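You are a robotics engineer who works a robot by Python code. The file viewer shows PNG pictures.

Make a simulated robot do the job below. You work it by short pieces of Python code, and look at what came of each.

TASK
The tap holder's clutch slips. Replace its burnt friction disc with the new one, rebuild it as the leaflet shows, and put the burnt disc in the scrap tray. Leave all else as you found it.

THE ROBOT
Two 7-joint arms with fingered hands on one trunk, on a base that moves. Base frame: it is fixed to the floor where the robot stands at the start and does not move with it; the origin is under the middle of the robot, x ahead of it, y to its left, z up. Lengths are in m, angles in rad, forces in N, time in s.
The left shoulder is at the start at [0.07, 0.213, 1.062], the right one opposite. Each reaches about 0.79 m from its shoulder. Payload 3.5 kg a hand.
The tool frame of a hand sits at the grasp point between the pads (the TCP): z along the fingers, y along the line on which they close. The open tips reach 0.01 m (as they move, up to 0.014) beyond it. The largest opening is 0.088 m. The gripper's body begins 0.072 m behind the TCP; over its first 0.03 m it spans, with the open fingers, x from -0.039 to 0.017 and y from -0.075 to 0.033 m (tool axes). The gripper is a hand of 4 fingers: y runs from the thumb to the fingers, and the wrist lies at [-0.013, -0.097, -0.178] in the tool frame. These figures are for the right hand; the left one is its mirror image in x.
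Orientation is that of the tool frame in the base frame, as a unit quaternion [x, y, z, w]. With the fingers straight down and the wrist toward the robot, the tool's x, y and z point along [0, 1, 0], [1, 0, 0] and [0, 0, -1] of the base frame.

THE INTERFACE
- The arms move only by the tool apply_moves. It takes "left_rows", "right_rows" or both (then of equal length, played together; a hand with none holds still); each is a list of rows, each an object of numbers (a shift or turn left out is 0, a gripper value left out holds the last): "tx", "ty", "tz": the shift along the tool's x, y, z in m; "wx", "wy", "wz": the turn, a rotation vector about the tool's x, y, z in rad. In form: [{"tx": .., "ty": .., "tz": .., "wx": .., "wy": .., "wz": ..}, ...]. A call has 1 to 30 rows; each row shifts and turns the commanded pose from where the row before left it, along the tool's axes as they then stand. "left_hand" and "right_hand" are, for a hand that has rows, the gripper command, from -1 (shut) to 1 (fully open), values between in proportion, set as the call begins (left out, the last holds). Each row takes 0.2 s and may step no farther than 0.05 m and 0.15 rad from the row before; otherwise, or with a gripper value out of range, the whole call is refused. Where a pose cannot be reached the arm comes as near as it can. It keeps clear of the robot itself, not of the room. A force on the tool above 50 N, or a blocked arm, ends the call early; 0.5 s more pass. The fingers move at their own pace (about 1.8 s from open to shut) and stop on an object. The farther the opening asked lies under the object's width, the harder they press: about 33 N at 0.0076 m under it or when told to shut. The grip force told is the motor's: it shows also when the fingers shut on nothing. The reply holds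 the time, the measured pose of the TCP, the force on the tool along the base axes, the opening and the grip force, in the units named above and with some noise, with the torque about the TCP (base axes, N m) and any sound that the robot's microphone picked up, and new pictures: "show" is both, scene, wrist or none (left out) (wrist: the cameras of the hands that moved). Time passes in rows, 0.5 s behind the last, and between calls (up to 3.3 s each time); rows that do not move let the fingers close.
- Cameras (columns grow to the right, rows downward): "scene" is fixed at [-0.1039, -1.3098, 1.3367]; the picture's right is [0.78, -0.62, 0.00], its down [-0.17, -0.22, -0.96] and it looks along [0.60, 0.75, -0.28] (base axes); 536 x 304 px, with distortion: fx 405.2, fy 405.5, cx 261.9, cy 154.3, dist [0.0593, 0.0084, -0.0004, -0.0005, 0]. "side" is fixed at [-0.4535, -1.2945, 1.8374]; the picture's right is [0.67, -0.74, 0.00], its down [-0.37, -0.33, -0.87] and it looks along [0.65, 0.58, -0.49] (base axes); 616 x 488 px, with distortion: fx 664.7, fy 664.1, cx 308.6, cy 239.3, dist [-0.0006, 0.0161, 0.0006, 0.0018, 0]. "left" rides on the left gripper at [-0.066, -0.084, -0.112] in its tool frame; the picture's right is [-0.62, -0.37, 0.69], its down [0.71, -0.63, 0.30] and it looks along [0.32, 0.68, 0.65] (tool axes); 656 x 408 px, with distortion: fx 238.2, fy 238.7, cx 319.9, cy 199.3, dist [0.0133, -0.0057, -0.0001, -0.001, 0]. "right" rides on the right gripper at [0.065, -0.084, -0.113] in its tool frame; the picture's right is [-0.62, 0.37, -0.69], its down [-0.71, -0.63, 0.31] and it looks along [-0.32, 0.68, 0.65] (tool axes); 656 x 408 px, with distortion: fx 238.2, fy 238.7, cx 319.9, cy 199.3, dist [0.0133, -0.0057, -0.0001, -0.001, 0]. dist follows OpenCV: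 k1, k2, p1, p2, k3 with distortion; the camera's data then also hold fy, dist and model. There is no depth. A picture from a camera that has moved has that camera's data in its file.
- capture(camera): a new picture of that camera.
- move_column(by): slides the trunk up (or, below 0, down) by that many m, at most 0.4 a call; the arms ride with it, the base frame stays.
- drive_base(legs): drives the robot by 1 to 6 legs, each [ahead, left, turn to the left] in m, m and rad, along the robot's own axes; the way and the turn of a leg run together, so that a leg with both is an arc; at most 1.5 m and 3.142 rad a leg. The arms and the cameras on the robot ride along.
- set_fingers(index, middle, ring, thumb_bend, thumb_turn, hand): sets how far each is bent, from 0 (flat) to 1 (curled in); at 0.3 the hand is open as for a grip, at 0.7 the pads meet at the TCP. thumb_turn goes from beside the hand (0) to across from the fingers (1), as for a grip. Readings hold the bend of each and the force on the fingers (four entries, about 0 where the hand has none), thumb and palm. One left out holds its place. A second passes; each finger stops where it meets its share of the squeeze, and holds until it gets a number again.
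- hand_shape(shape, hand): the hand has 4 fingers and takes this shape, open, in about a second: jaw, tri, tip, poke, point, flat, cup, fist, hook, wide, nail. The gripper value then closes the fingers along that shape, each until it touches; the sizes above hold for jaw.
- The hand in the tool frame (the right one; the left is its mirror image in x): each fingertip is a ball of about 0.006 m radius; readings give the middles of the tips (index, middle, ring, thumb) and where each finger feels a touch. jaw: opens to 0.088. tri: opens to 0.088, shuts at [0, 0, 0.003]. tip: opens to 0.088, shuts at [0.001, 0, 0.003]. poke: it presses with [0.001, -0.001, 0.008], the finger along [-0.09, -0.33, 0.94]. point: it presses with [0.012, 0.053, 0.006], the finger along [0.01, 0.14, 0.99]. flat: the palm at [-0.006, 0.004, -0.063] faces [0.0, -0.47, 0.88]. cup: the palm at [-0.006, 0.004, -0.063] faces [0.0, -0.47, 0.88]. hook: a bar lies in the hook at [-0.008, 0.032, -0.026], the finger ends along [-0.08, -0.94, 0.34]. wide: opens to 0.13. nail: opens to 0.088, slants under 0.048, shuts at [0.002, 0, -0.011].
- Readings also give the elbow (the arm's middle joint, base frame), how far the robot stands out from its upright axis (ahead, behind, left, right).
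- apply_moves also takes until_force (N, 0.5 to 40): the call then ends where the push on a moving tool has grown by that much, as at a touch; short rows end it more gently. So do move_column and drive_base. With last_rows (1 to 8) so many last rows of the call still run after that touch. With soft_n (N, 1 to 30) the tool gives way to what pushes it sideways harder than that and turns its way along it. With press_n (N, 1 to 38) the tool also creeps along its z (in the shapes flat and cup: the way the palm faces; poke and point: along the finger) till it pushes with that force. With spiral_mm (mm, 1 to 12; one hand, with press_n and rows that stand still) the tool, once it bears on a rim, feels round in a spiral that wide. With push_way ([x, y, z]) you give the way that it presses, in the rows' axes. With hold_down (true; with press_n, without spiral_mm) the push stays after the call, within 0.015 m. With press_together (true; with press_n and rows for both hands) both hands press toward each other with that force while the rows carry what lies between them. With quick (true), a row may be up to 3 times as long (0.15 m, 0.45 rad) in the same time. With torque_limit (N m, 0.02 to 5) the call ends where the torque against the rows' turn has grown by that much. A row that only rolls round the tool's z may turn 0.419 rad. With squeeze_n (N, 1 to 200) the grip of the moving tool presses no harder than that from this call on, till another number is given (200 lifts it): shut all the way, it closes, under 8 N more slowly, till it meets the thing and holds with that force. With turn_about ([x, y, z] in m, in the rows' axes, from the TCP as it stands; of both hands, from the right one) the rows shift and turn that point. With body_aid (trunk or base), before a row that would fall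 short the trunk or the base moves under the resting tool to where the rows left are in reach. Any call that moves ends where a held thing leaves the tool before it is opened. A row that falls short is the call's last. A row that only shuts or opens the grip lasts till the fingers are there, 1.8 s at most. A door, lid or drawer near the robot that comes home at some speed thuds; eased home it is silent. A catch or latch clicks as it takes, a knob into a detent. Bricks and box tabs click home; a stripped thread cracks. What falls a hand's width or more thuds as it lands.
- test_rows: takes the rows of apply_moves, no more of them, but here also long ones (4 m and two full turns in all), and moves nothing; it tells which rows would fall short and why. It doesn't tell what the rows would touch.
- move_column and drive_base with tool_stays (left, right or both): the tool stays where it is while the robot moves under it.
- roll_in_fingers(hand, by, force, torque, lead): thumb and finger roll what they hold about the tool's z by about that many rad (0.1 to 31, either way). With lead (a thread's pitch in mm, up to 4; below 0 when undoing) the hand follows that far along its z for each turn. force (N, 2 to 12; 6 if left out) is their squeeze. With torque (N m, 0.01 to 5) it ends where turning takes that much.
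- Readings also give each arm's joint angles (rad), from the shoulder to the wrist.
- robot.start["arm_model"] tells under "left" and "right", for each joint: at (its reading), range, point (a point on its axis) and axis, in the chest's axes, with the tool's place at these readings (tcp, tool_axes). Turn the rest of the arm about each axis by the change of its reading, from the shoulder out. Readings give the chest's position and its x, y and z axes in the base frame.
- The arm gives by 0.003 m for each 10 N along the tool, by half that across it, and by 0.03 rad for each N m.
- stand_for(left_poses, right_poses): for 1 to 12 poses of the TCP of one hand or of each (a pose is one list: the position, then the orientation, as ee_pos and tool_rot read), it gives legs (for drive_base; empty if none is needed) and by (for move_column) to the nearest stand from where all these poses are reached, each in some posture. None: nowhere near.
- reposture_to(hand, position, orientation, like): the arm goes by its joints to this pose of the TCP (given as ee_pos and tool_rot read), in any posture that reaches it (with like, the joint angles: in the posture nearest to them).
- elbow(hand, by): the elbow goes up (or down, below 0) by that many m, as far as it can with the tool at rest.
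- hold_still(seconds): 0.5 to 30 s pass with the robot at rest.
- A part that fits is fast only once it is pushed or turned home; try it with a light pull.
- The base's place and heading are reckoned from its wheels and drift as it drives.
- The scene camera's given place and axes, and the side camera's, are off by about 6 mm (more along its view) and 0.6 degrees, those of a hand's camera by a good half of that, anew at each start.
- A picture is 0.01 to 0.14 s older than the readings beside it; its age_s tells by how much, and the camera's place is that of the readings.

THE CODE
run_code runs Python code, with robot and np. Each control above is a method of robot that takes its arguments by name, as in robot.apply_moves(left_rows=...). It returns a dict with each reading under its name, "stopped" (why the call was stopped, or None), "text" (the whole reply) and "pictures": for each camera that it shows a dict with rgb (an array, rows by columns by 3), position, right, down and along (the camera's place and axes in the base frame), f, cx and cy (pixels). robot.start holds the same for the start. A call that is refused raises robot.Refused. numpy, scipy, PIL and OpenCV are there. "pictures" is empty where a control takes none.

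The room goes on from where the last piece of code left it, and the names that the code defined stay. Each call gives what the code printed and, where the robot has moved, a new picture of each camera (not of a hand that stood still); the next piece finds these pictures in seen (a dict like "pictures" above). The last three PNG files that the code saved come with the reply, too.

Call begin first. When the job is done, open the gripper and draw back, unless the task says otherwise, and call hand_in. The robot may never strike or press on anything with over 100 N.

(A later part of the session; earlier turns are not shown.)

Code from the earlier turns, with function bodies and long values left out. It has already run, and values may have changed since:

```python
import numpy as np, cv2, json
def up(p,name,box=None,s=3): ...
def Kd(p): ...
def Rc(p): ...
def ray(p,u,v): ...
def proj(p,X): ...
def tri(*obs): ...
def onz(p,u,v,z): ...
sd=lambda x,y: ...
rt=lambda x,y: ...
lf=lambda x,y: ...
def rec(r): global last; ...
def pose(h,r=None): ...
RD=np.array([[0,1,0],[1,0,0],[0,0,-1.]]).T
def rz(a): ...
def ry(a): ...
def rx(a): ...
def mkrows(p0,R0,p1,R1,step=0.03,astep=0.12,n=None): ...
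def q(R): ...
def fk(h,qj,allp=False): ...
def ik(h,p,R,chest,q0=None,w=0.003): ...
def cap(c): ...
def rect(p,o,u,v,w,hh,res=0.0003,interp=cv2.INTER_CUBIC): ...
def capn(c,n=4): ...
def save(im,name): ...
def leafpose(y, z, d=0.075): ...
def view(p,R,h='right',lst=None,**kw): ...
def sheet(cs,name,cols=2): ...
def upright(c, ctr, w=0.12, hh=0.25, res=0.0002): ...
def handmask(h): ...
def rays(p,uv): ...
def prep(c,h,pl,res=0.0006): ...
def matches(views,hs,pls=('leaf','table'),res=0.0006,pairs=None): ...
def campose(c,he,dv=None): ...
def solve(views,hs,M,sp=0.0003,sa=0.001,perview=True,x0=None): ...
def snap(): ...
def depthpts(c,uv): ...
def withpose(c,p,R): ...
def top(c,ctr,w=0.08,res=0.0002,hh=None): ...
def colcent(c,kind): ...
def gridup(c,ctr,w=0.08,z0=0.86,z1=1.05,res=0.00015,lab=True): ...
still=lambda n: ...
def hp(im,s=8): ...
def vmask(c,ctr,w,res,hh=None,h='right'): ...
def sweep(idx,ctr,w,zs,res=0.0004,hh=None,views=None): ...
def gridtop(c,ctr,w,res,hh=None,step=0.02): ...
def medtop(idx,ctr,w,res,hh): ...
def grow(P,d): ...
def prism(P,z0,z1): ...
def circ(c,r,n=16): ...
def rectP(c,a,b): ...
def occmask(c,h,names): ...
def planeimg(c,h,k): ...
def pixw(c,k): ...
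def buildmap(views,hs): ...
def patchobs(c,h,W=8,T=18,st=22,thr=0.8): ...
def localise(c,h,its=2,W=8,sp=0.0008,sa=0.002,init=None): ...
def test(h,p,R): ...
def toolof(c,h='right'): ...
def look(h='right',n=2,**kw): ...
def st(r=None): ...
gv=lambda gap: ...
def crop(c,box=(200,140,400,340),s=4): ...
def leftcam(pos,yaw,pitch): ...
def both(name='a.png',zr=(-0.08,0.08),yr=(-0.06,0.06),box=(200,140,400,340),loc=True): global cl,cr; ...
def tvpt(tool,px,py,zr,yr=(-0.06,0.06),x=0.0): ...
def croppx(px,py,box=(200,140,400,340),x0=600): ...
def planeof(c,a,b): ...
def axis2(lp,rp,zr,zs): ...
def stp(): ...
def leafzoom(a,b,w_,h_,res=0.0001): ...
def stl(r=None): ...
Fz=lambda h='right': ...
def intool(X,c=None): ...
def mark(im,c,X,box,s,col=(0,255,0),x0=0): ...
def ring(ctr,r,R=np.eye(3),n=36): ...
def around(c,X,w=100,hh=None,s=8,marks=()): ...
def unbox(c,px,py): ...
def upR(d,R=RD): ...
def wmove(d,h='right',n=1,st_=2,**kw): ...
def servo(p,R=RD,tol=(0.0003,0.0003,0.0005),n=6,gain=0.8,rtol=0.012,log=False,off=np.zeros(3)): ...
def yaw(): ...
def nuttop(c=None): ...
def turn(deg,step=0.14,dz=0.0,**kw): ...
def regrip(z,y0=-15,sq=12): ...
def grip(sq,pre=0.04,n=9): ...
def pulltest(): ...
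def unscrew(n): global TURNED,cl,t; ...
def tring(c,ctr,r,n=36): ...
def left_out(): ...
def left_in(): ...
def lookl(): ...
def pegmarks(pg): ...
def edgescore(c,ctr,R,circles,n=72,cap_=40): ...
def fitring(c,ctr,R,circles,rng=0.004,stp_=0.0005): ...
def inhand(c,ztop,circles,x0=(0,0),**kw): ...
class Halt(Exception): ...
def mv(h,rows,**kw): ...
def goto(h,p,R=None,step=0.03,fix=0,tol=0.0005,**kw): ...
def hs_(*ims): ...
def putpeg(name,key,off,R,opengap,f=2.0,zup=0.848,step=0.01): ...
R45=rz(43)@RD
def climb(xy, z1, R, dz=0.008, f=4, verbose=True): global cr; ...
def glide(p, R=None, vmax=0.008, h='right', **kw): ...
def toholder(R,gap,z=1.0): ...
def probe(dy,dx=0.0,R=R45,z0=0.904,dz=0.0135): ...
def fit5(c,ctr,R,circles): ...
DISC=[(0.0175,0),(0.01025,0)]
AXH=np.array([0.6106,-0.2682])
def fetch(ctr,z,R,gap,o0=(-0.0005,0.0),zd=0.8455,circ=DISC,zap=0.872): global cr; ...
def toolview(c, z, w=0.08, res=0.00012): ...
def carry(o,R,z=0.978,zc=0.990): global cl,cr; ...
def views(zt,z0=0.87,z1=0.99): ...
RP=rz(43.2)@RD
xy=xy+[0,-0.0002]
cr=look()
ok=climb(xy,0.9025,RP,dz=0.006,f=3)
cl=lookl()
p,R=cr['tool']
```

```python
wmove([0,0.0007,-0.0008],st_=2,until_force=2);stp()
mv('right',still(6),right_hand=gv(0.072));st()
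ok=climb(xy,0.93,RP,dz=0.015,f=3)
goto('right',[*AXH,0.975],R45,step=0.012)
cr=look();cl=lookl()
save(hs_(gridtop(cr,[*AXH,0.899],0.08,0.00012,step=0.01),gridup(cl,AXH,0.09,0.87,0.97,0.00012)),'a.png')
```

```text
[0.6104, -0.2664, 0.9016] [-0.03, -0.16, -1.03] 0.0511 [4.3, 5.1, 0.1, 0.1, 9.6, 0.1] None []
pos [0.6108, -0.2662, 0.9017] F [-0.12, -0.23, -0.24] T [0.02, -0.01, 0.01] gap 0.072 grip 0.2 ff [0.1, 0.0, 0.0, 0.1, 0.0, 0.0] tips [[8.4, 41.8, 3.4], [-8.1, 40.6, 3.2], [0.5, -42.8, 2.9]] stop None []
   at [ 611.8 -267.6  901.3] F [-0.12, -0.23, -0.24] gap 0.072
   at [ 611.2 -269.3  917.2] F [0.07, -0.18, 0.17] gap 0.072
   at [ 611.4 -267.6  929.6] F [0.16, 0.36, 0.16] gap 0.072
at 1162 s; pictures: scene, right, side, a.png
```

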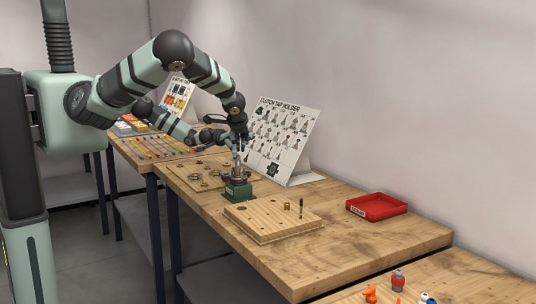

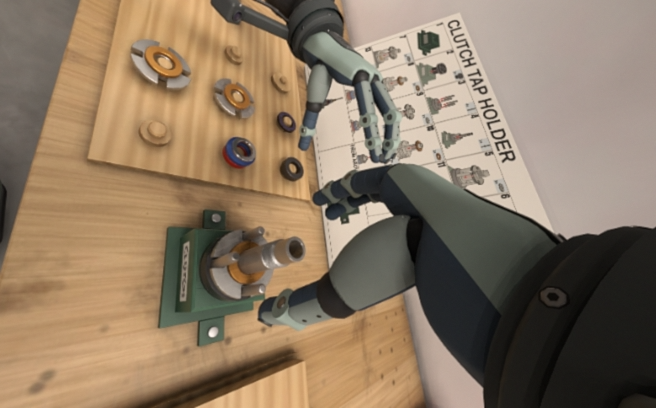

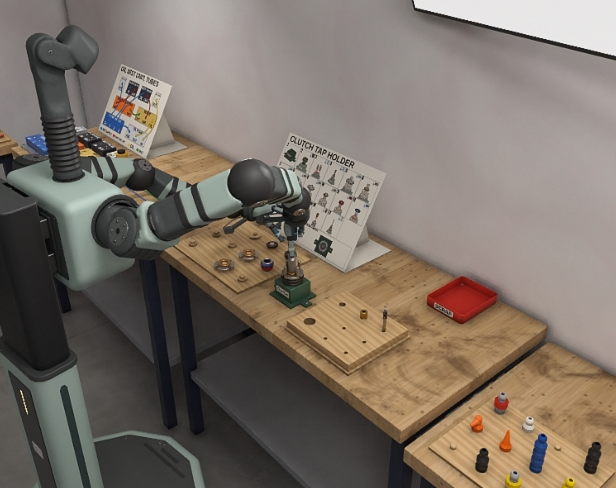

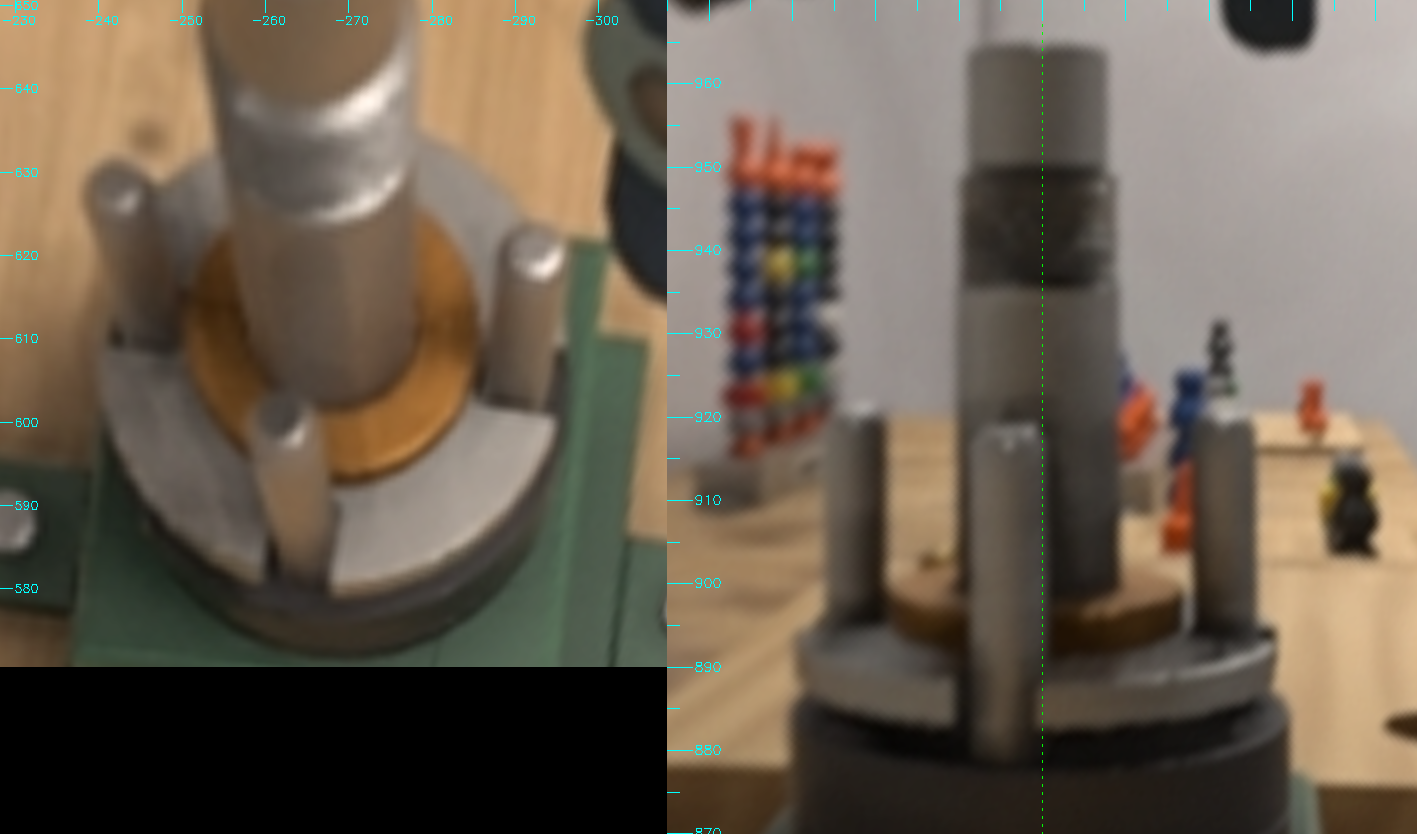

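```python
goto('right',[*AXH,0.995],R45,step=0.012)
left_out()
X8=fetch(np.array([0.5745,-0.0364]),0.8415,R45,0.072);st()
save(hs_(around(cr,X8,180,160,4,[ring(X8,0.0175),ring(X8,0.01025),ring(X8-[0,0,0.005],0.02875,n=60)]),gridtop(cr,X8-[0,0,0.005],0.08,0.00012,step=0.01)),'a.png')
```

```text
part at [ 0.5744 -0.0365  0.8455] 0.59
servo 1 err mm [-0.51 -0.5   0.01] mrad [ 1. -2.  0.] sd 0.63
part in tool [-0.0005 -0.0008 -0.004 ]
pos [0.5737, -0.0353, 0.8417] F [0.2, 0.28, 0.11] T [-0.01, 0.04, 0.05] gap 0.072 grip 0.1 ff [0.0, 0.0, 0.0, 0.0, 0.0, 0.0] tips [[8.4, 41.8, 3.4], [-8.1, 40.6, 3.2], [0.5, -42.8, 2.9]] stop None []
at 1179 s; pictures: scene, right, left, side, a.png
```

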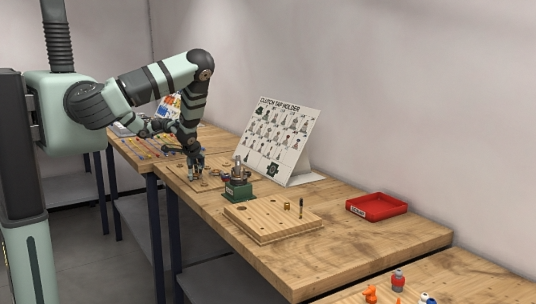

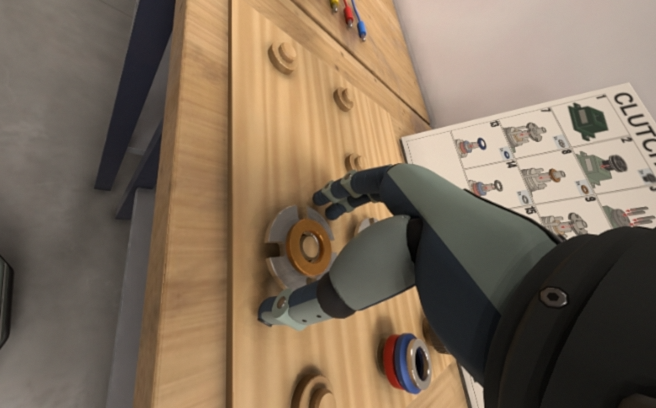

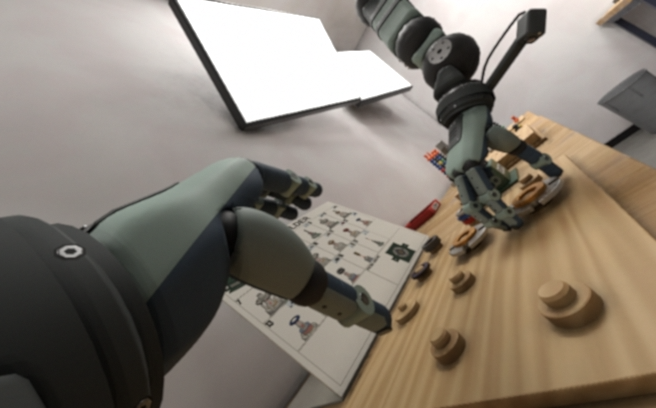

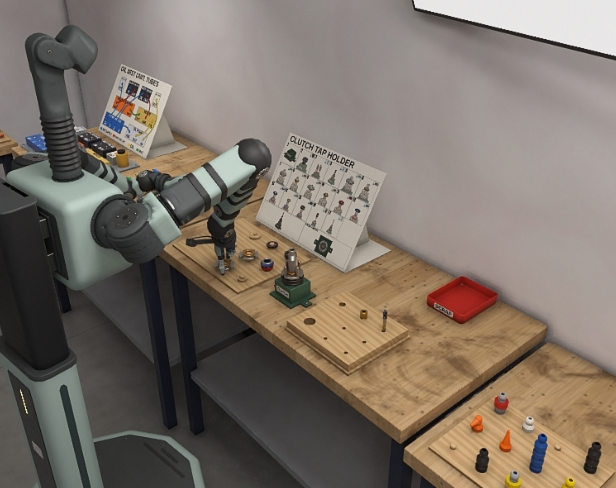

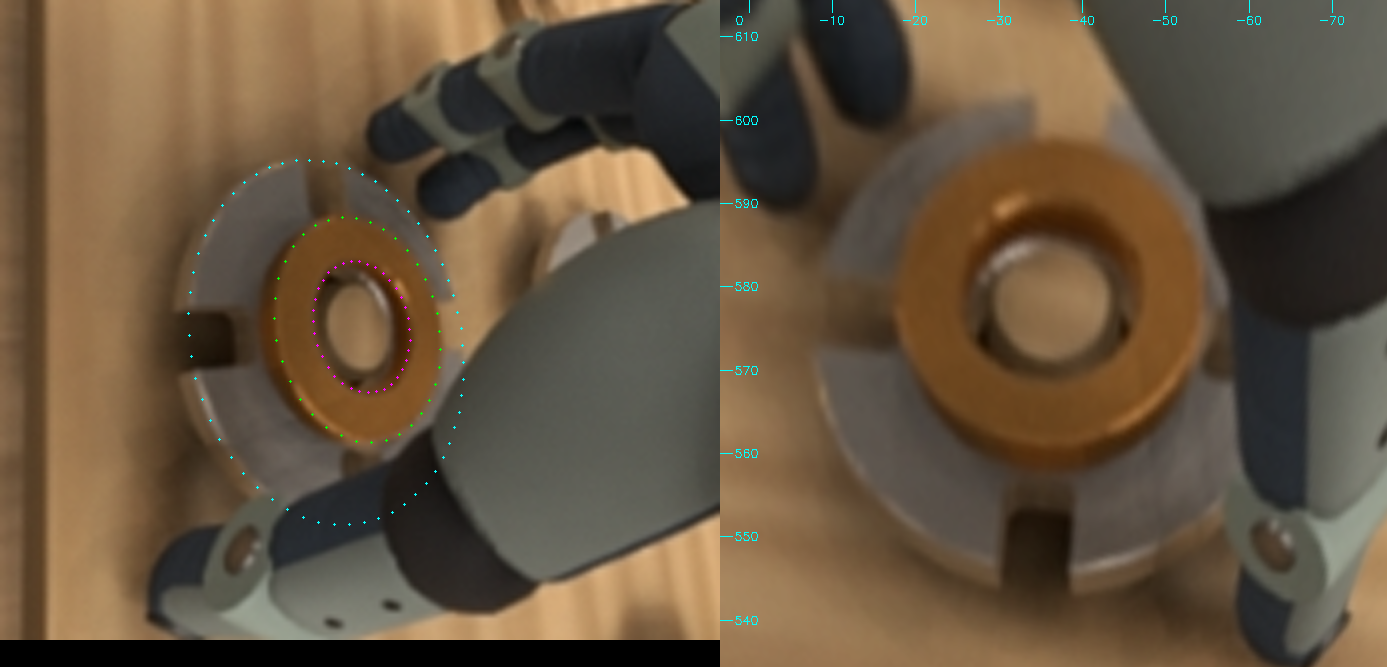

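```python
mv('right',still(9),right_hand=-1,squeeze_n=10);st()
cr=look();zt=intool(X8,cr)[2];o,mk=inhand(cr,zt,DISC);print(o)
wmove([0,0,0.018],n=9,st_=3);st()
cr=look();o,mk=inhand(cr,zt,DISC,x0=o[:2]);print(o,cr['tool'][0],yaw())
p,R=cr['tool'];save(hs_(around(cr,p,180,160,4,mk+[ring(p+R@(o+[0,0,0.005]),0.02875,n=60)]),toolview(cr,zt+0.005)),'a.png')
```

```text
pos [0.5737, -0.0352, 0.8418] F [-0.2, 0.1, 0.06] T [0.01, 0.01, 0.01] gap 0.052 grip 10.5 ff [4.6, 5.0, 0.0, 0.0, 9.2, 0.0] tips [[6.5, 31.1, 4.0], [-7.2, 31.9, 2.9], [-0.2, -33.1, 3.0]] stop None [('right_touch', [[0.0059, 0.0283, 0.0033], [-0.0078, 0.0284, 0.0028], None, [0.0002, -0.0288, 0.0027]])]
[-0.0005 -0.0006 -0.0039]
pos [0.573, -0.0367, 0.8606] F [0.05, -0.01, -1.01] T [-0.01, 0.01, 0.01] gap 0.0519 grip 9.8 ff [4.4, 5.0, 0.0, 0.1, 9.3, 0.1] tips [[6.5, 31.1, 4.0], [-7.2, 31.9, 2.9], [-0.2, -33.1, 3.0]] stop None [('right_touch', [[0.0058, 0.0275, 0.0043], [-0.0071, 0.0276, 0.0027], None, [0.0005, -0.0293, 0.0027]])]
[-0.0005 -0.0008 -0.0039] [ 0.5738 -0.0362  0.8585] 42.97080853260936
at 1185 s; pictures: scene, right, side, a.png
```

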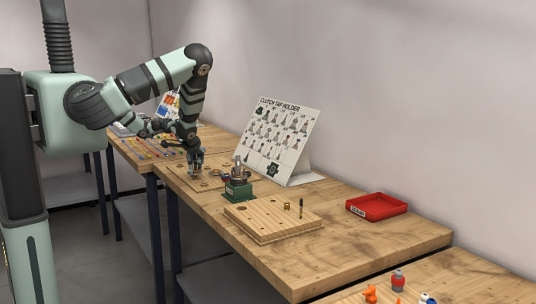

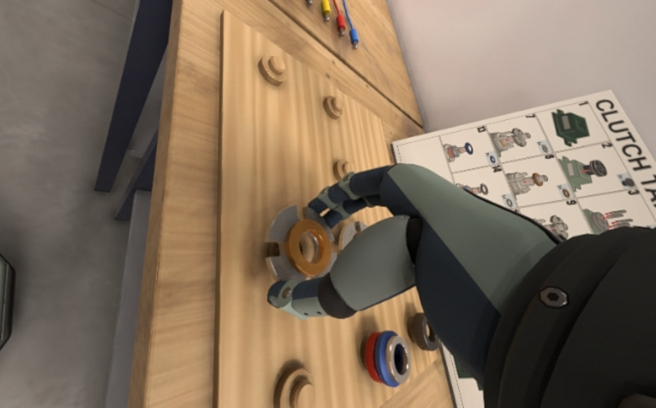

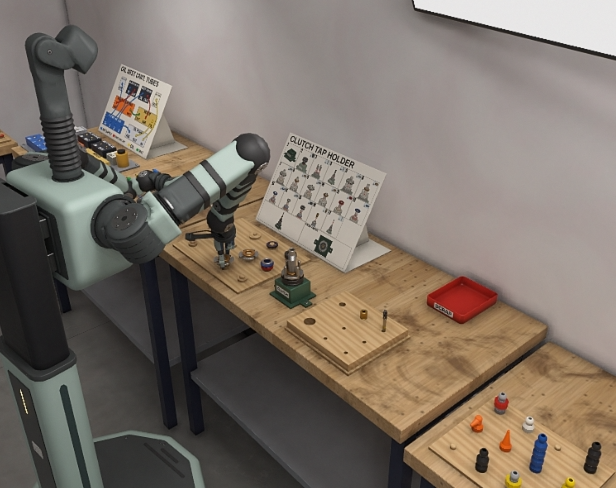

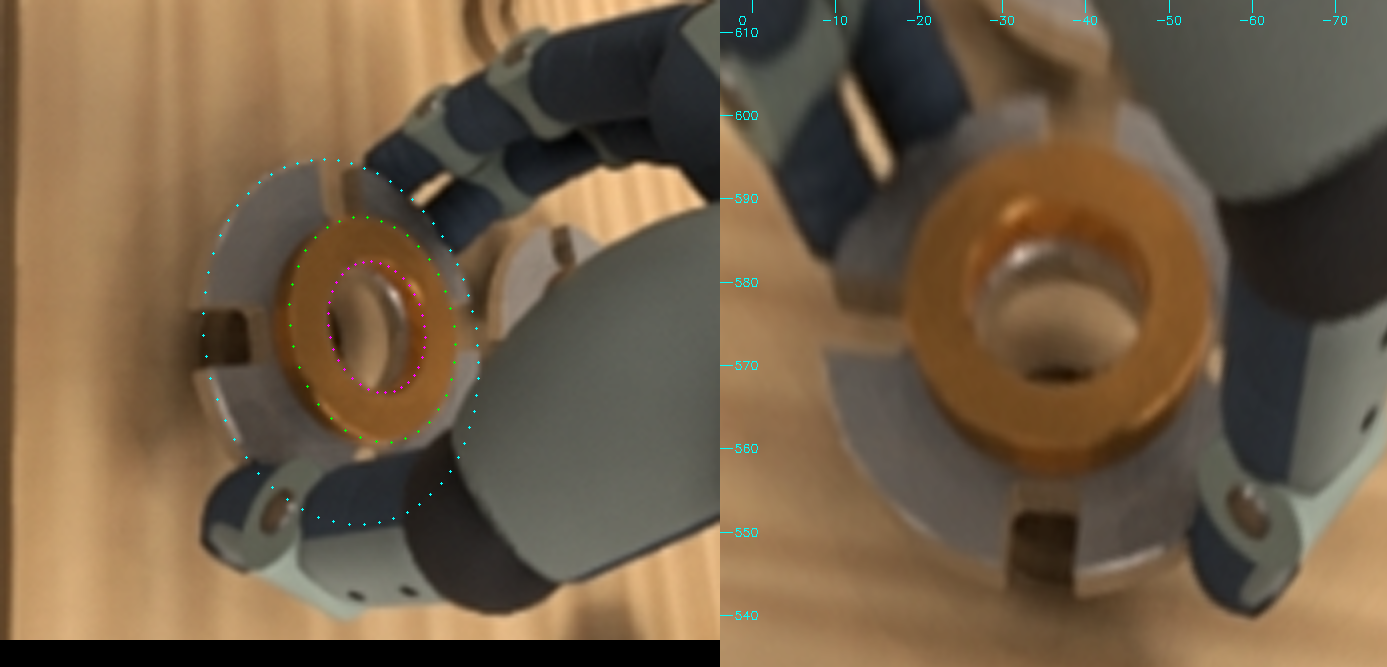

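```python
oP=o.copy();RP=rz(39.9)@RD
carry(oP,RP);st()
o,mk=inhand(cr,oP[2],DISC,x0=oP[:2]);print(o,cr['tool'][0]+cr['tool'][1]@o)
views(oP[2]+0.005)
```

```text
servo 2 err mm [-0.14  0.23  0.63] mrad [ 4.  3. -3.] sd 0.21
pos [0.6111, -0.2674, 0.9772] F [0.03, -0.52, -1.04] T [-0.01, -0.01, -0.02] gap 0.0512 grip 10.5 ff [4.4, 4.8, 0.1, 0.0, 9.1, 0.0] tips [[8.3, 31.8, 4.2], [-7.2, 32.2, 2.9], [-0.2, -32.9, 1.8]] stop None [('right_touch', [[0.0068, 0.0279, 0.0049], [-0.0073, 0.0277, 0.0031], None, [-0.0001, -0.0286, 0.0019]])]
[-0.0003 -0.0006 -0.0039] [ 0.6108 -0.2682  0.9812]
at 1203 s; pictures: scene, right, left, side, a.png
```

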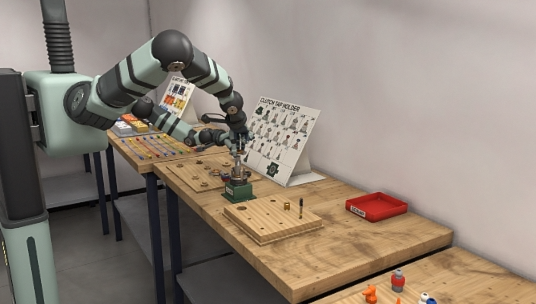

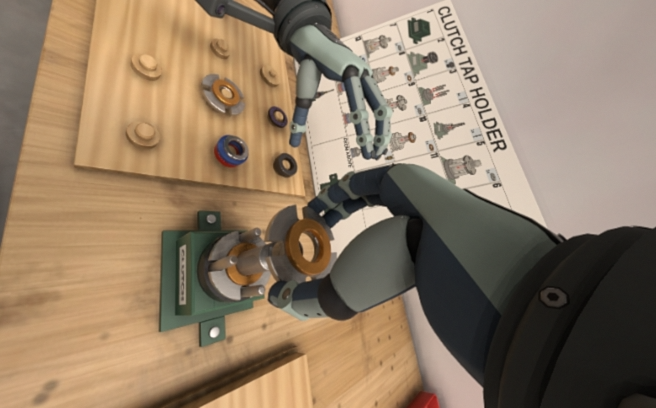

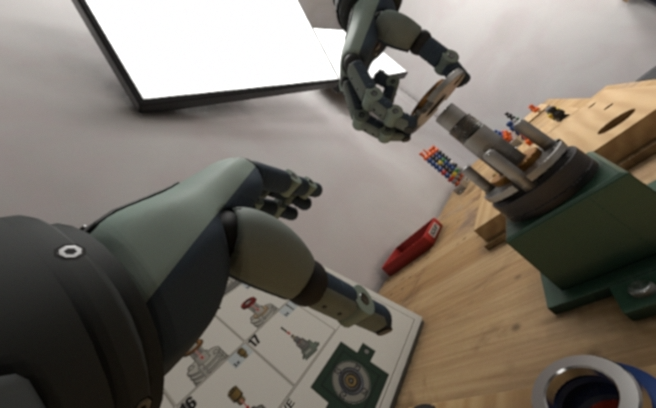

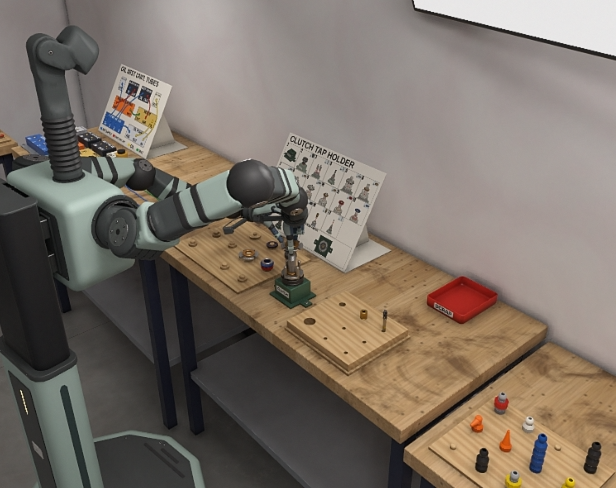

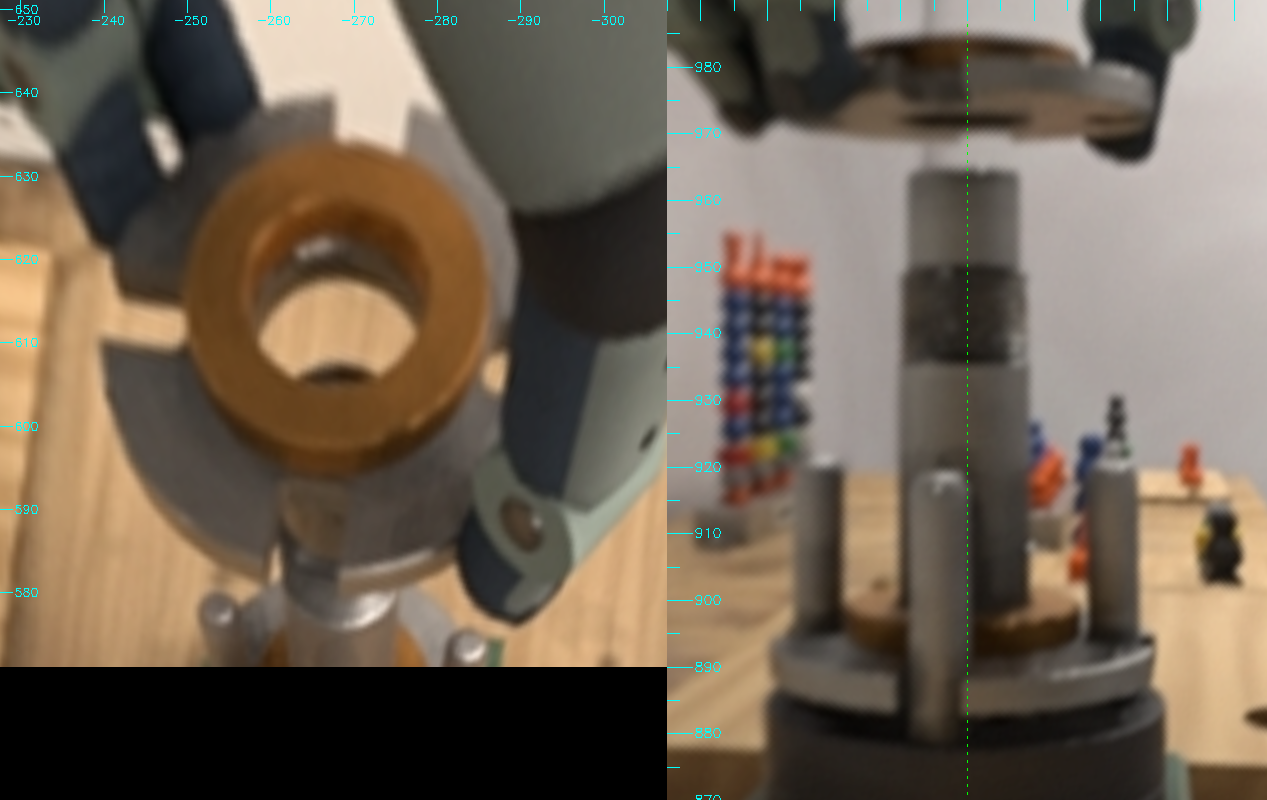

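```python
def pinview(c,a,z=0.920,res=0.0001,w=0.07):
    im=gridtop(c,[*AXH,z],w,res,step=0.01)
    for k in range(4):
        t=np.radians(a+90*k);x=0.022*np.cos(t);y=0.022*np.sin(t)
        cv2.circle(im,(int(round((w/2-y)/res)),int(round((w/2-x)/res))),int(0.0035/res),(0,255,0),1)
    return im
def pinleft(c,a):
    X=np.array([*AXH,0.91]);mk=[]
    for k in range(4):
        t=np.radians(a+90*k);mk.append(np.vstack([ring([AXH[0]+0.022*np.cos(t),AXH[1]+0.022*np.sin(t),z],0.0035,n=12) for z in (0.9195,)]))
    return around(c,X,130,130,5,mk)
save(hs_(pinview(cr,-9),pinleft(cl,-9)),'a.png')
```

```text
at 1203 s; pictures: a.png
```

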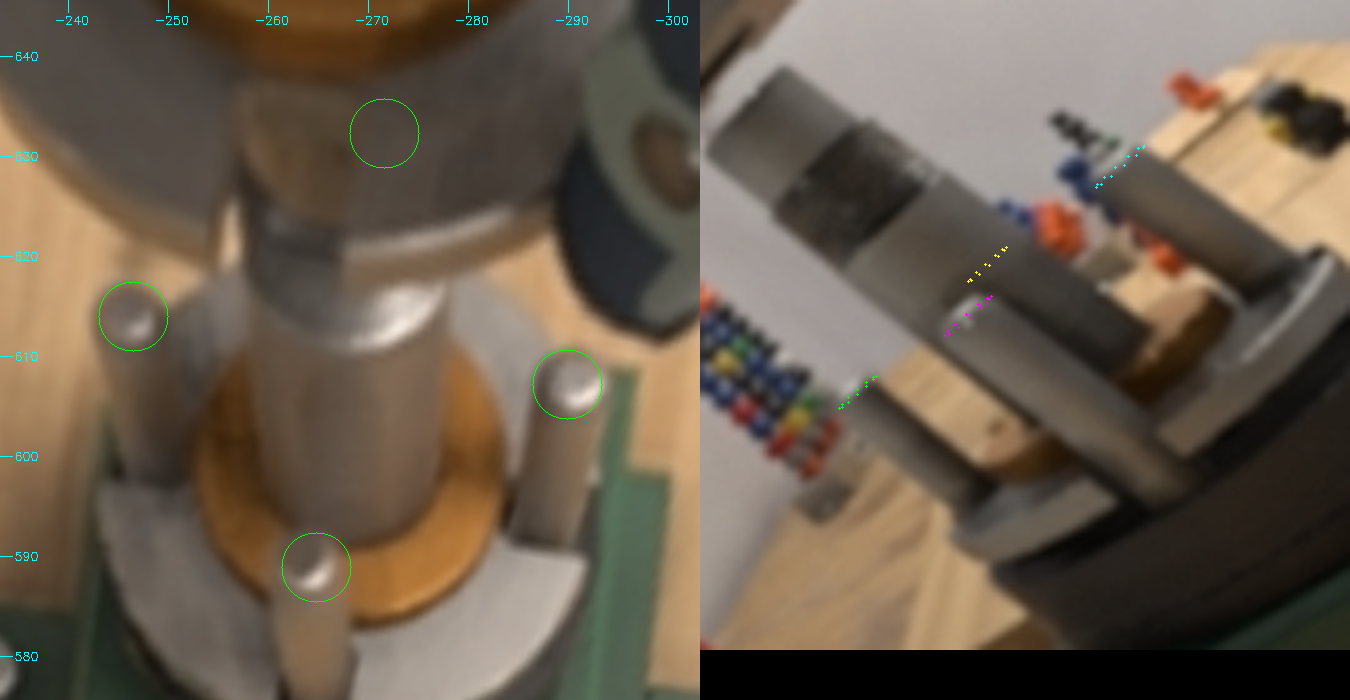

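```python
RP=rz(38.8)@RD;oP=np.array([-0.0004,-0.0007,-0.0039])
xy=AXH+[0.0002,0]-(RP@(oP*[1,1,0]))[:2]
cr=servo([*xy,0.976],RP,tol=(0.0004,0.0004,0.002),n=2,rtol=0.006)
ok=climb(xy,0.9595,RP,dz=0.008,f=2)
if ok:
    cr=servo([*xy,0.959],RP,tol=(0.0003,0.0003,0.001),n=4,rtol=0.008)
    ok=climb(xy,0.9285,RP,dz=0.006,f=2.5)
cl=lookl();st()
p,R=cr['tool']
save(hs_(gridtop(cr,[*AXH,p[2]-0.0011],0.08,0.00012,step=0.01),gridup(cl,AXH,0.09,0.87,0.99,0.00015)),'a.png')
```

```text
servo 2 err mm [ 0.26  0.2  -1.29] mrad [-1.  0.  4.] sd 0.21
   at [ 610.8 -267.7  977.3] F [0.05, -0.07, -1.21] gap 0.0512
   at [ 610.4 -267.   968.1] F [-0.12, -0.07, -1.0] gap 0.0512
   at [ 609.7 -267.7  960.3] F [-0.02, -0.48, -1.01] gap 0.0512
servo 2 err mm [-0.25  0.28  0.4 ] mrad [-1.  0.  4.] sd 0.19
   at [ 611.4 -267.7  958.6] F [0.5, 0.25, -0.99] gap 0.0512
   at [ 611.2 -267.3  952.5] F [0.22, 0.19, -0.91] gap 0.0512
   at [ 610.6 -267.8  946.8] F [0.37, -0.03, -0.93] gap 0.0512
   at [ 610.9 -266.9  940.6] F [0.29, -0.27, -0.76] gap 0.0512
   at [ 610.4 -267.3  935.8] F [0.76, 0.25, -1.05] gap 0.0512
   at [ 611.5 -267.6  929.3] F [-0.2, -0.35, -0.82] gap 0.0512
pos [0.6105, -0.2672, 0.9291] F [-0.2, -0.35, -0.82] T [0.01, 0.04, -0.03] gap 0.0512 grip 10.1 ff [4.6, 4.9, 0.0, 0.1, 9.4, 0.0] tips [[8.3, 31.8, 4.2], [-7.2, 32.2, 2.9], [-0.2, -32.9, 1.8]] stop None [('right_touch', [[0.0071, 0.0281, 0.0031], [-0.0081, 0.028, 0.0034], None, [0.0005, -0.0291, 0.0008]])]
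at 1217 s; pictures: scene, right, side, a.png
```

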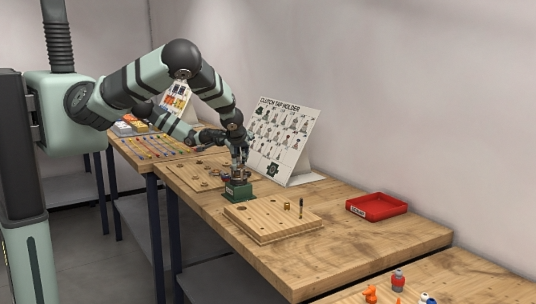

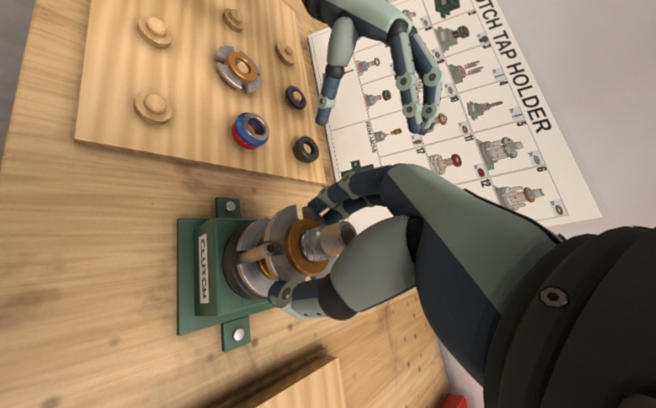

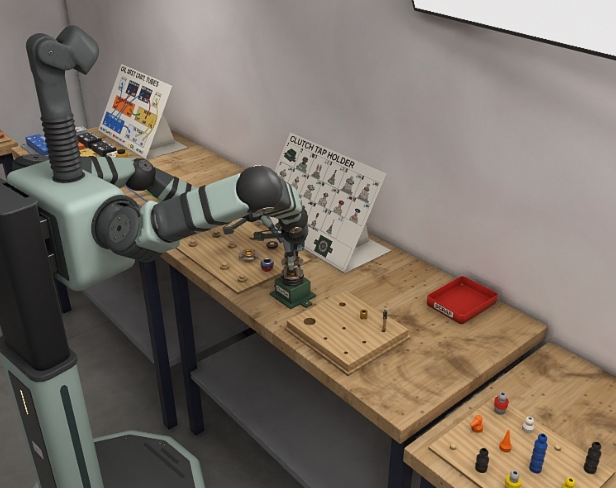

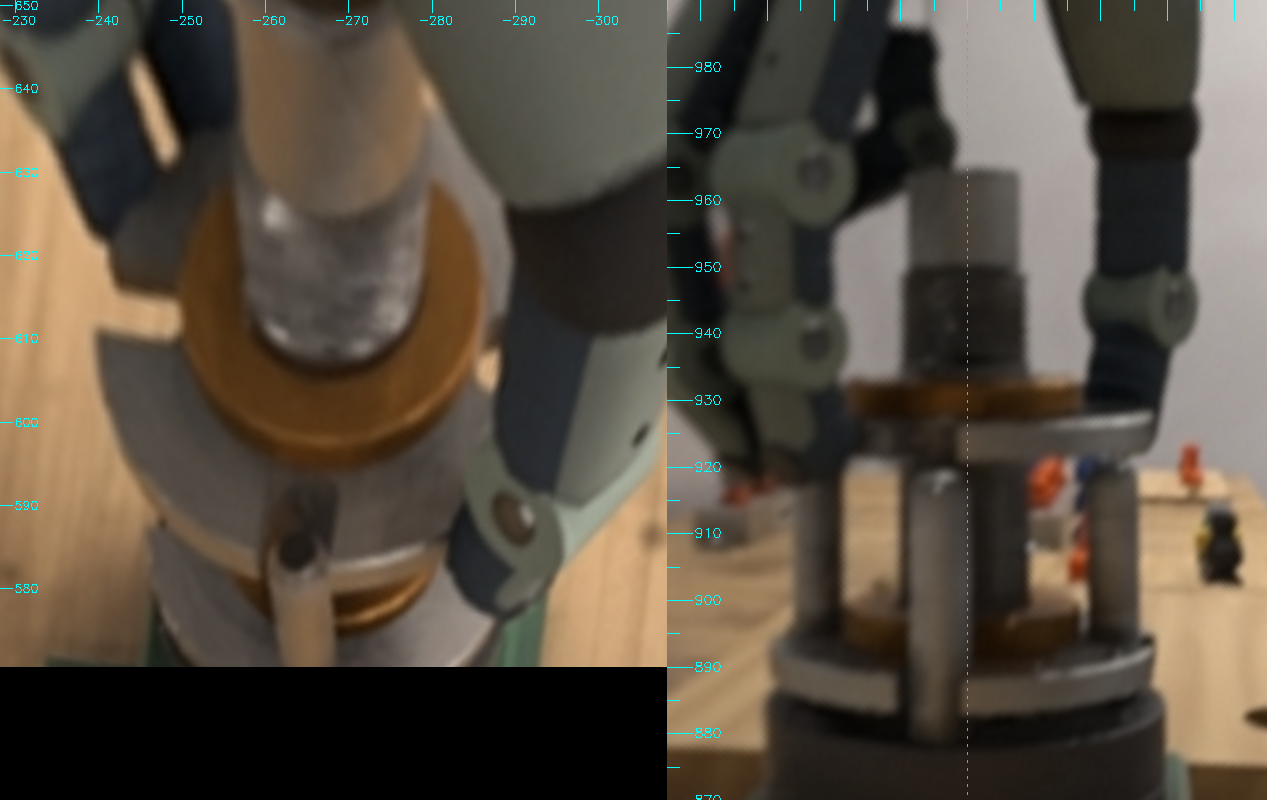

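```python
ok=climb(xy,0.9075,RP,dz=0.005,f=3)
if ok:
    r=wmove([0,0,-0.005],n=8,st_=3,until_force=2.5);cr=look();print(cr['tool'][0])
cl=lookl();st()
p,R=cr['tool']
save(hs_(gridtop(cr,[*AXH,p[2]-0.0011],0.08,0.00012,step=0.01),gridup(cl,AXH,0.09,0.87,0.99,0.00015)),'a.png')
```

```text
at [ 611.5 -267.6  929.3] F [-0.2, -0.35, -0.82] gap 0.0512
   at [ 611.8 -268.1  924.1] F [-0.6, -0.29, -1.05] gap 0.0512
   at [ 611.3 -267.1  919.1] F [-0.23, -0.54, -1.24] gap 0.0512
   at [ 610.8 -267.6  913.3] F [0.43, 0.15, -0.82] gap 0.0512
   at [ 610.9 -267.3  908.1] F [0.26, -0.17, -1.08] gap 0.0512
  (touch stop: stopped in row 8)
[ 0.6111 -0.2668  0.9056]
pos [0.6111, -0.2679, 0.9049] F [-0.9, -1.3, -0.4] T [0.0, -0.03, 0.03] gap 0.0512 grip 9.8 ff [4.2, 5.3, 0.0, 0.0, 9.5, 0.0] tips [[8.3, 31.8, 4.2], [-7.7, 31.9, 3.7], [-0.2, -32.9, 1.8]] stop stopped in row 8 (right hand): the force on the tool changed by as much as was asked; the commanded pose now lies on the row's line, as far along as the tool got [('right_touch', [[0.0065, 0.0282, 0.0041], [-0.0073, 0.028, 0.0032], None, [0.0006, -0.0283, 0.0015]])]
at 1225 s; pictures: scene, right, side, a.png
```

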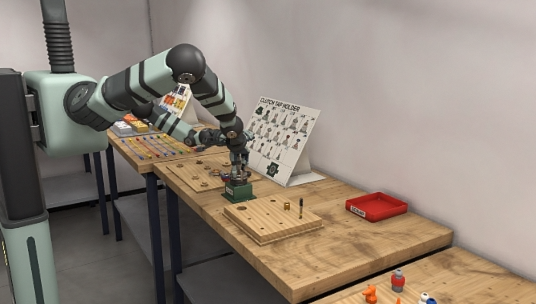

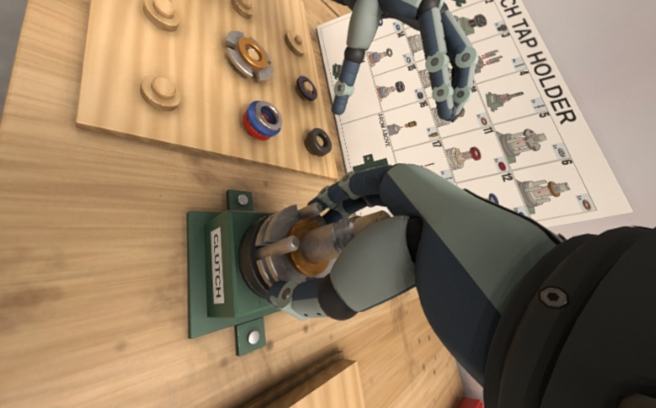

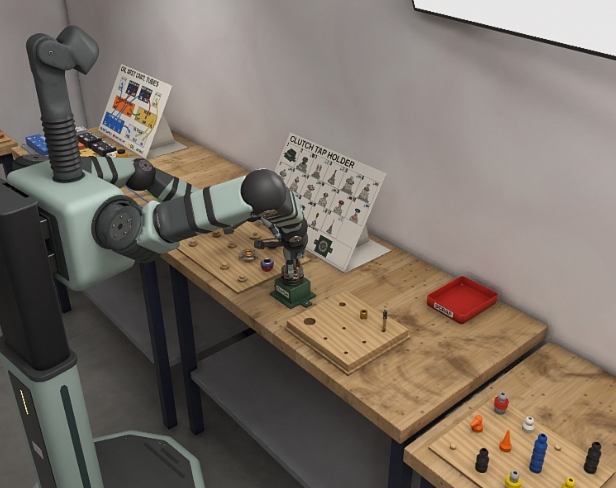

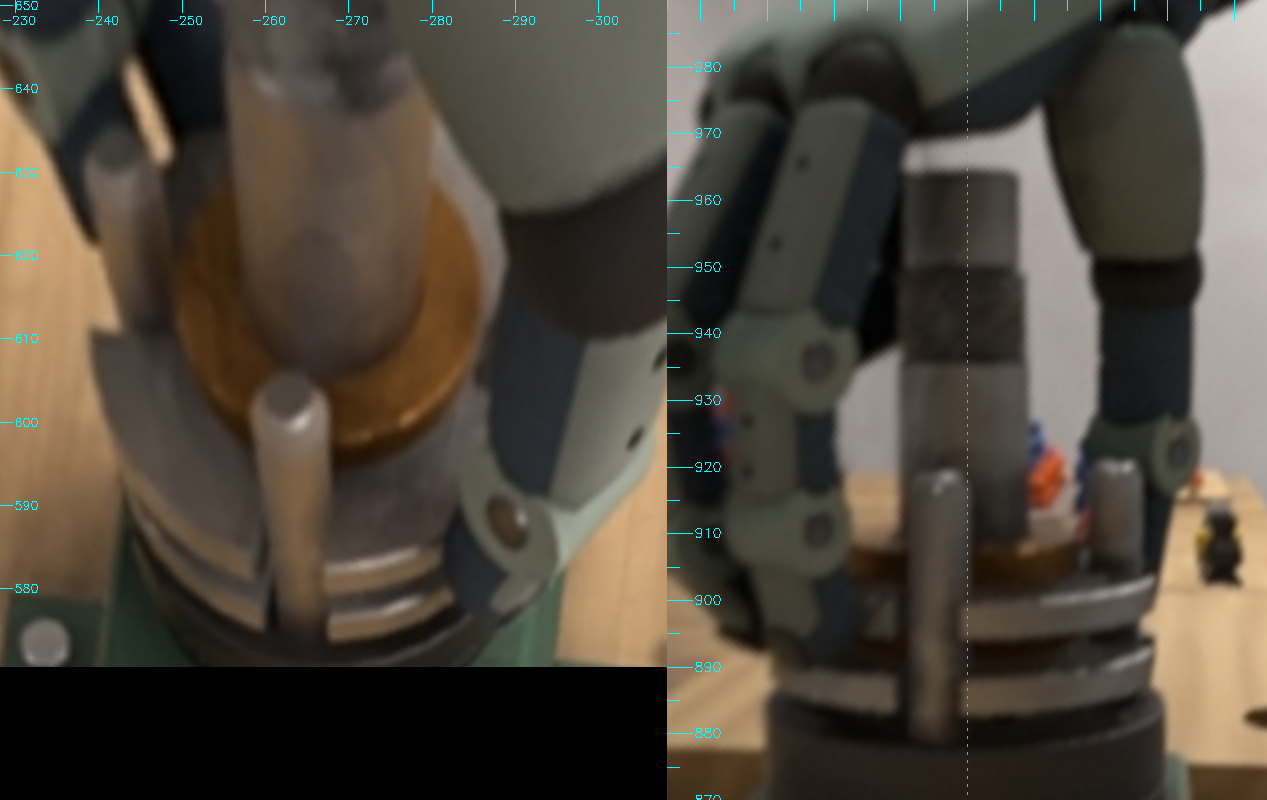

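```python
wmove([0,-0.0005,0],st_=1)
mv('right',still(6),right_hand=gv(0.072));st()
ok=climb(xy,0.93,RP,dz=0.015,f=3)
goto('right',[*AXH,0.975],R45,step=0.012)
cr=look();cl=lookl()
save(hs_(pinview(cr,-9),gridup(cl,AXH,0.09,0.87,0.97,0.00014)),'a.png')
goto('right',[*AXH,0.995],R45,step=0.012)
left_out()
X10=fetch(np.array([0.6578,-0.0472]),0.8415,R45,0.072);st()
save(hs_(around(cr,X10,180,160,4,[ring(X10,0.0175),ring(X10,0.01025),ring(X10-[0,0,0.005],0.02875,n=60)]),gridtop(cr,X10-[0,0,0.005],0.08,0.00012,step=0.01)),'b.png')
```

```text
pos [0.6106, -0.2689, 0.9053] F [-0.14, 0.15, 0.28] T [-0.01, 0.02, -0.02] gap 0.0719 grip 0.0 ff [0.0, 0.1, 0.0, 0.0, 0.0, 0.0] tips [[6.6, 41.4, 3.9], [-6.8, 41.8, 4.2], [0.1, -42.5, 1.6]] stop None []
   at [ 611.8 -268.3  904.7] F [-0.14, 0.15, 0.28] gap 0.0719
   at [ 610.4 -266.9  919.9] F [-0.11, -0.04, -0.26] gap 0.0719
   at [ 611.1 -267.6  931.3] F [0.17, 0.34, -0.2] gap 0.0719
   at [ 610.6 -267.2  929.8] F [0.3, 0.06, 0.09] gap 0.0719
part at [ 0.658  -0.0473  0.8455] 0.29
servo 1 err mm [-0.11 -0.07  0.18] mrad [-1.  3. -2.] sd 0.35
part in tool [-0.0005 -0.0002 -0.0042]
pos [0.6579, -0.0467, 0.8422] F [-0.19, 0.2, 0.1] T [-0.04, -0.01, -0.04] gap 0.0719 grip 0.0 ff [0.1, 0.0, 0.1, 0.0, 0.0, 0.0] tips [[6.6, 41.4, 3.9], [-6.8, 41.8, 4.2], [0.1, -42.5, 1.6]] stop None []
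at 1253 s; pictures: scene, right, left, side, a.png, b.png
```

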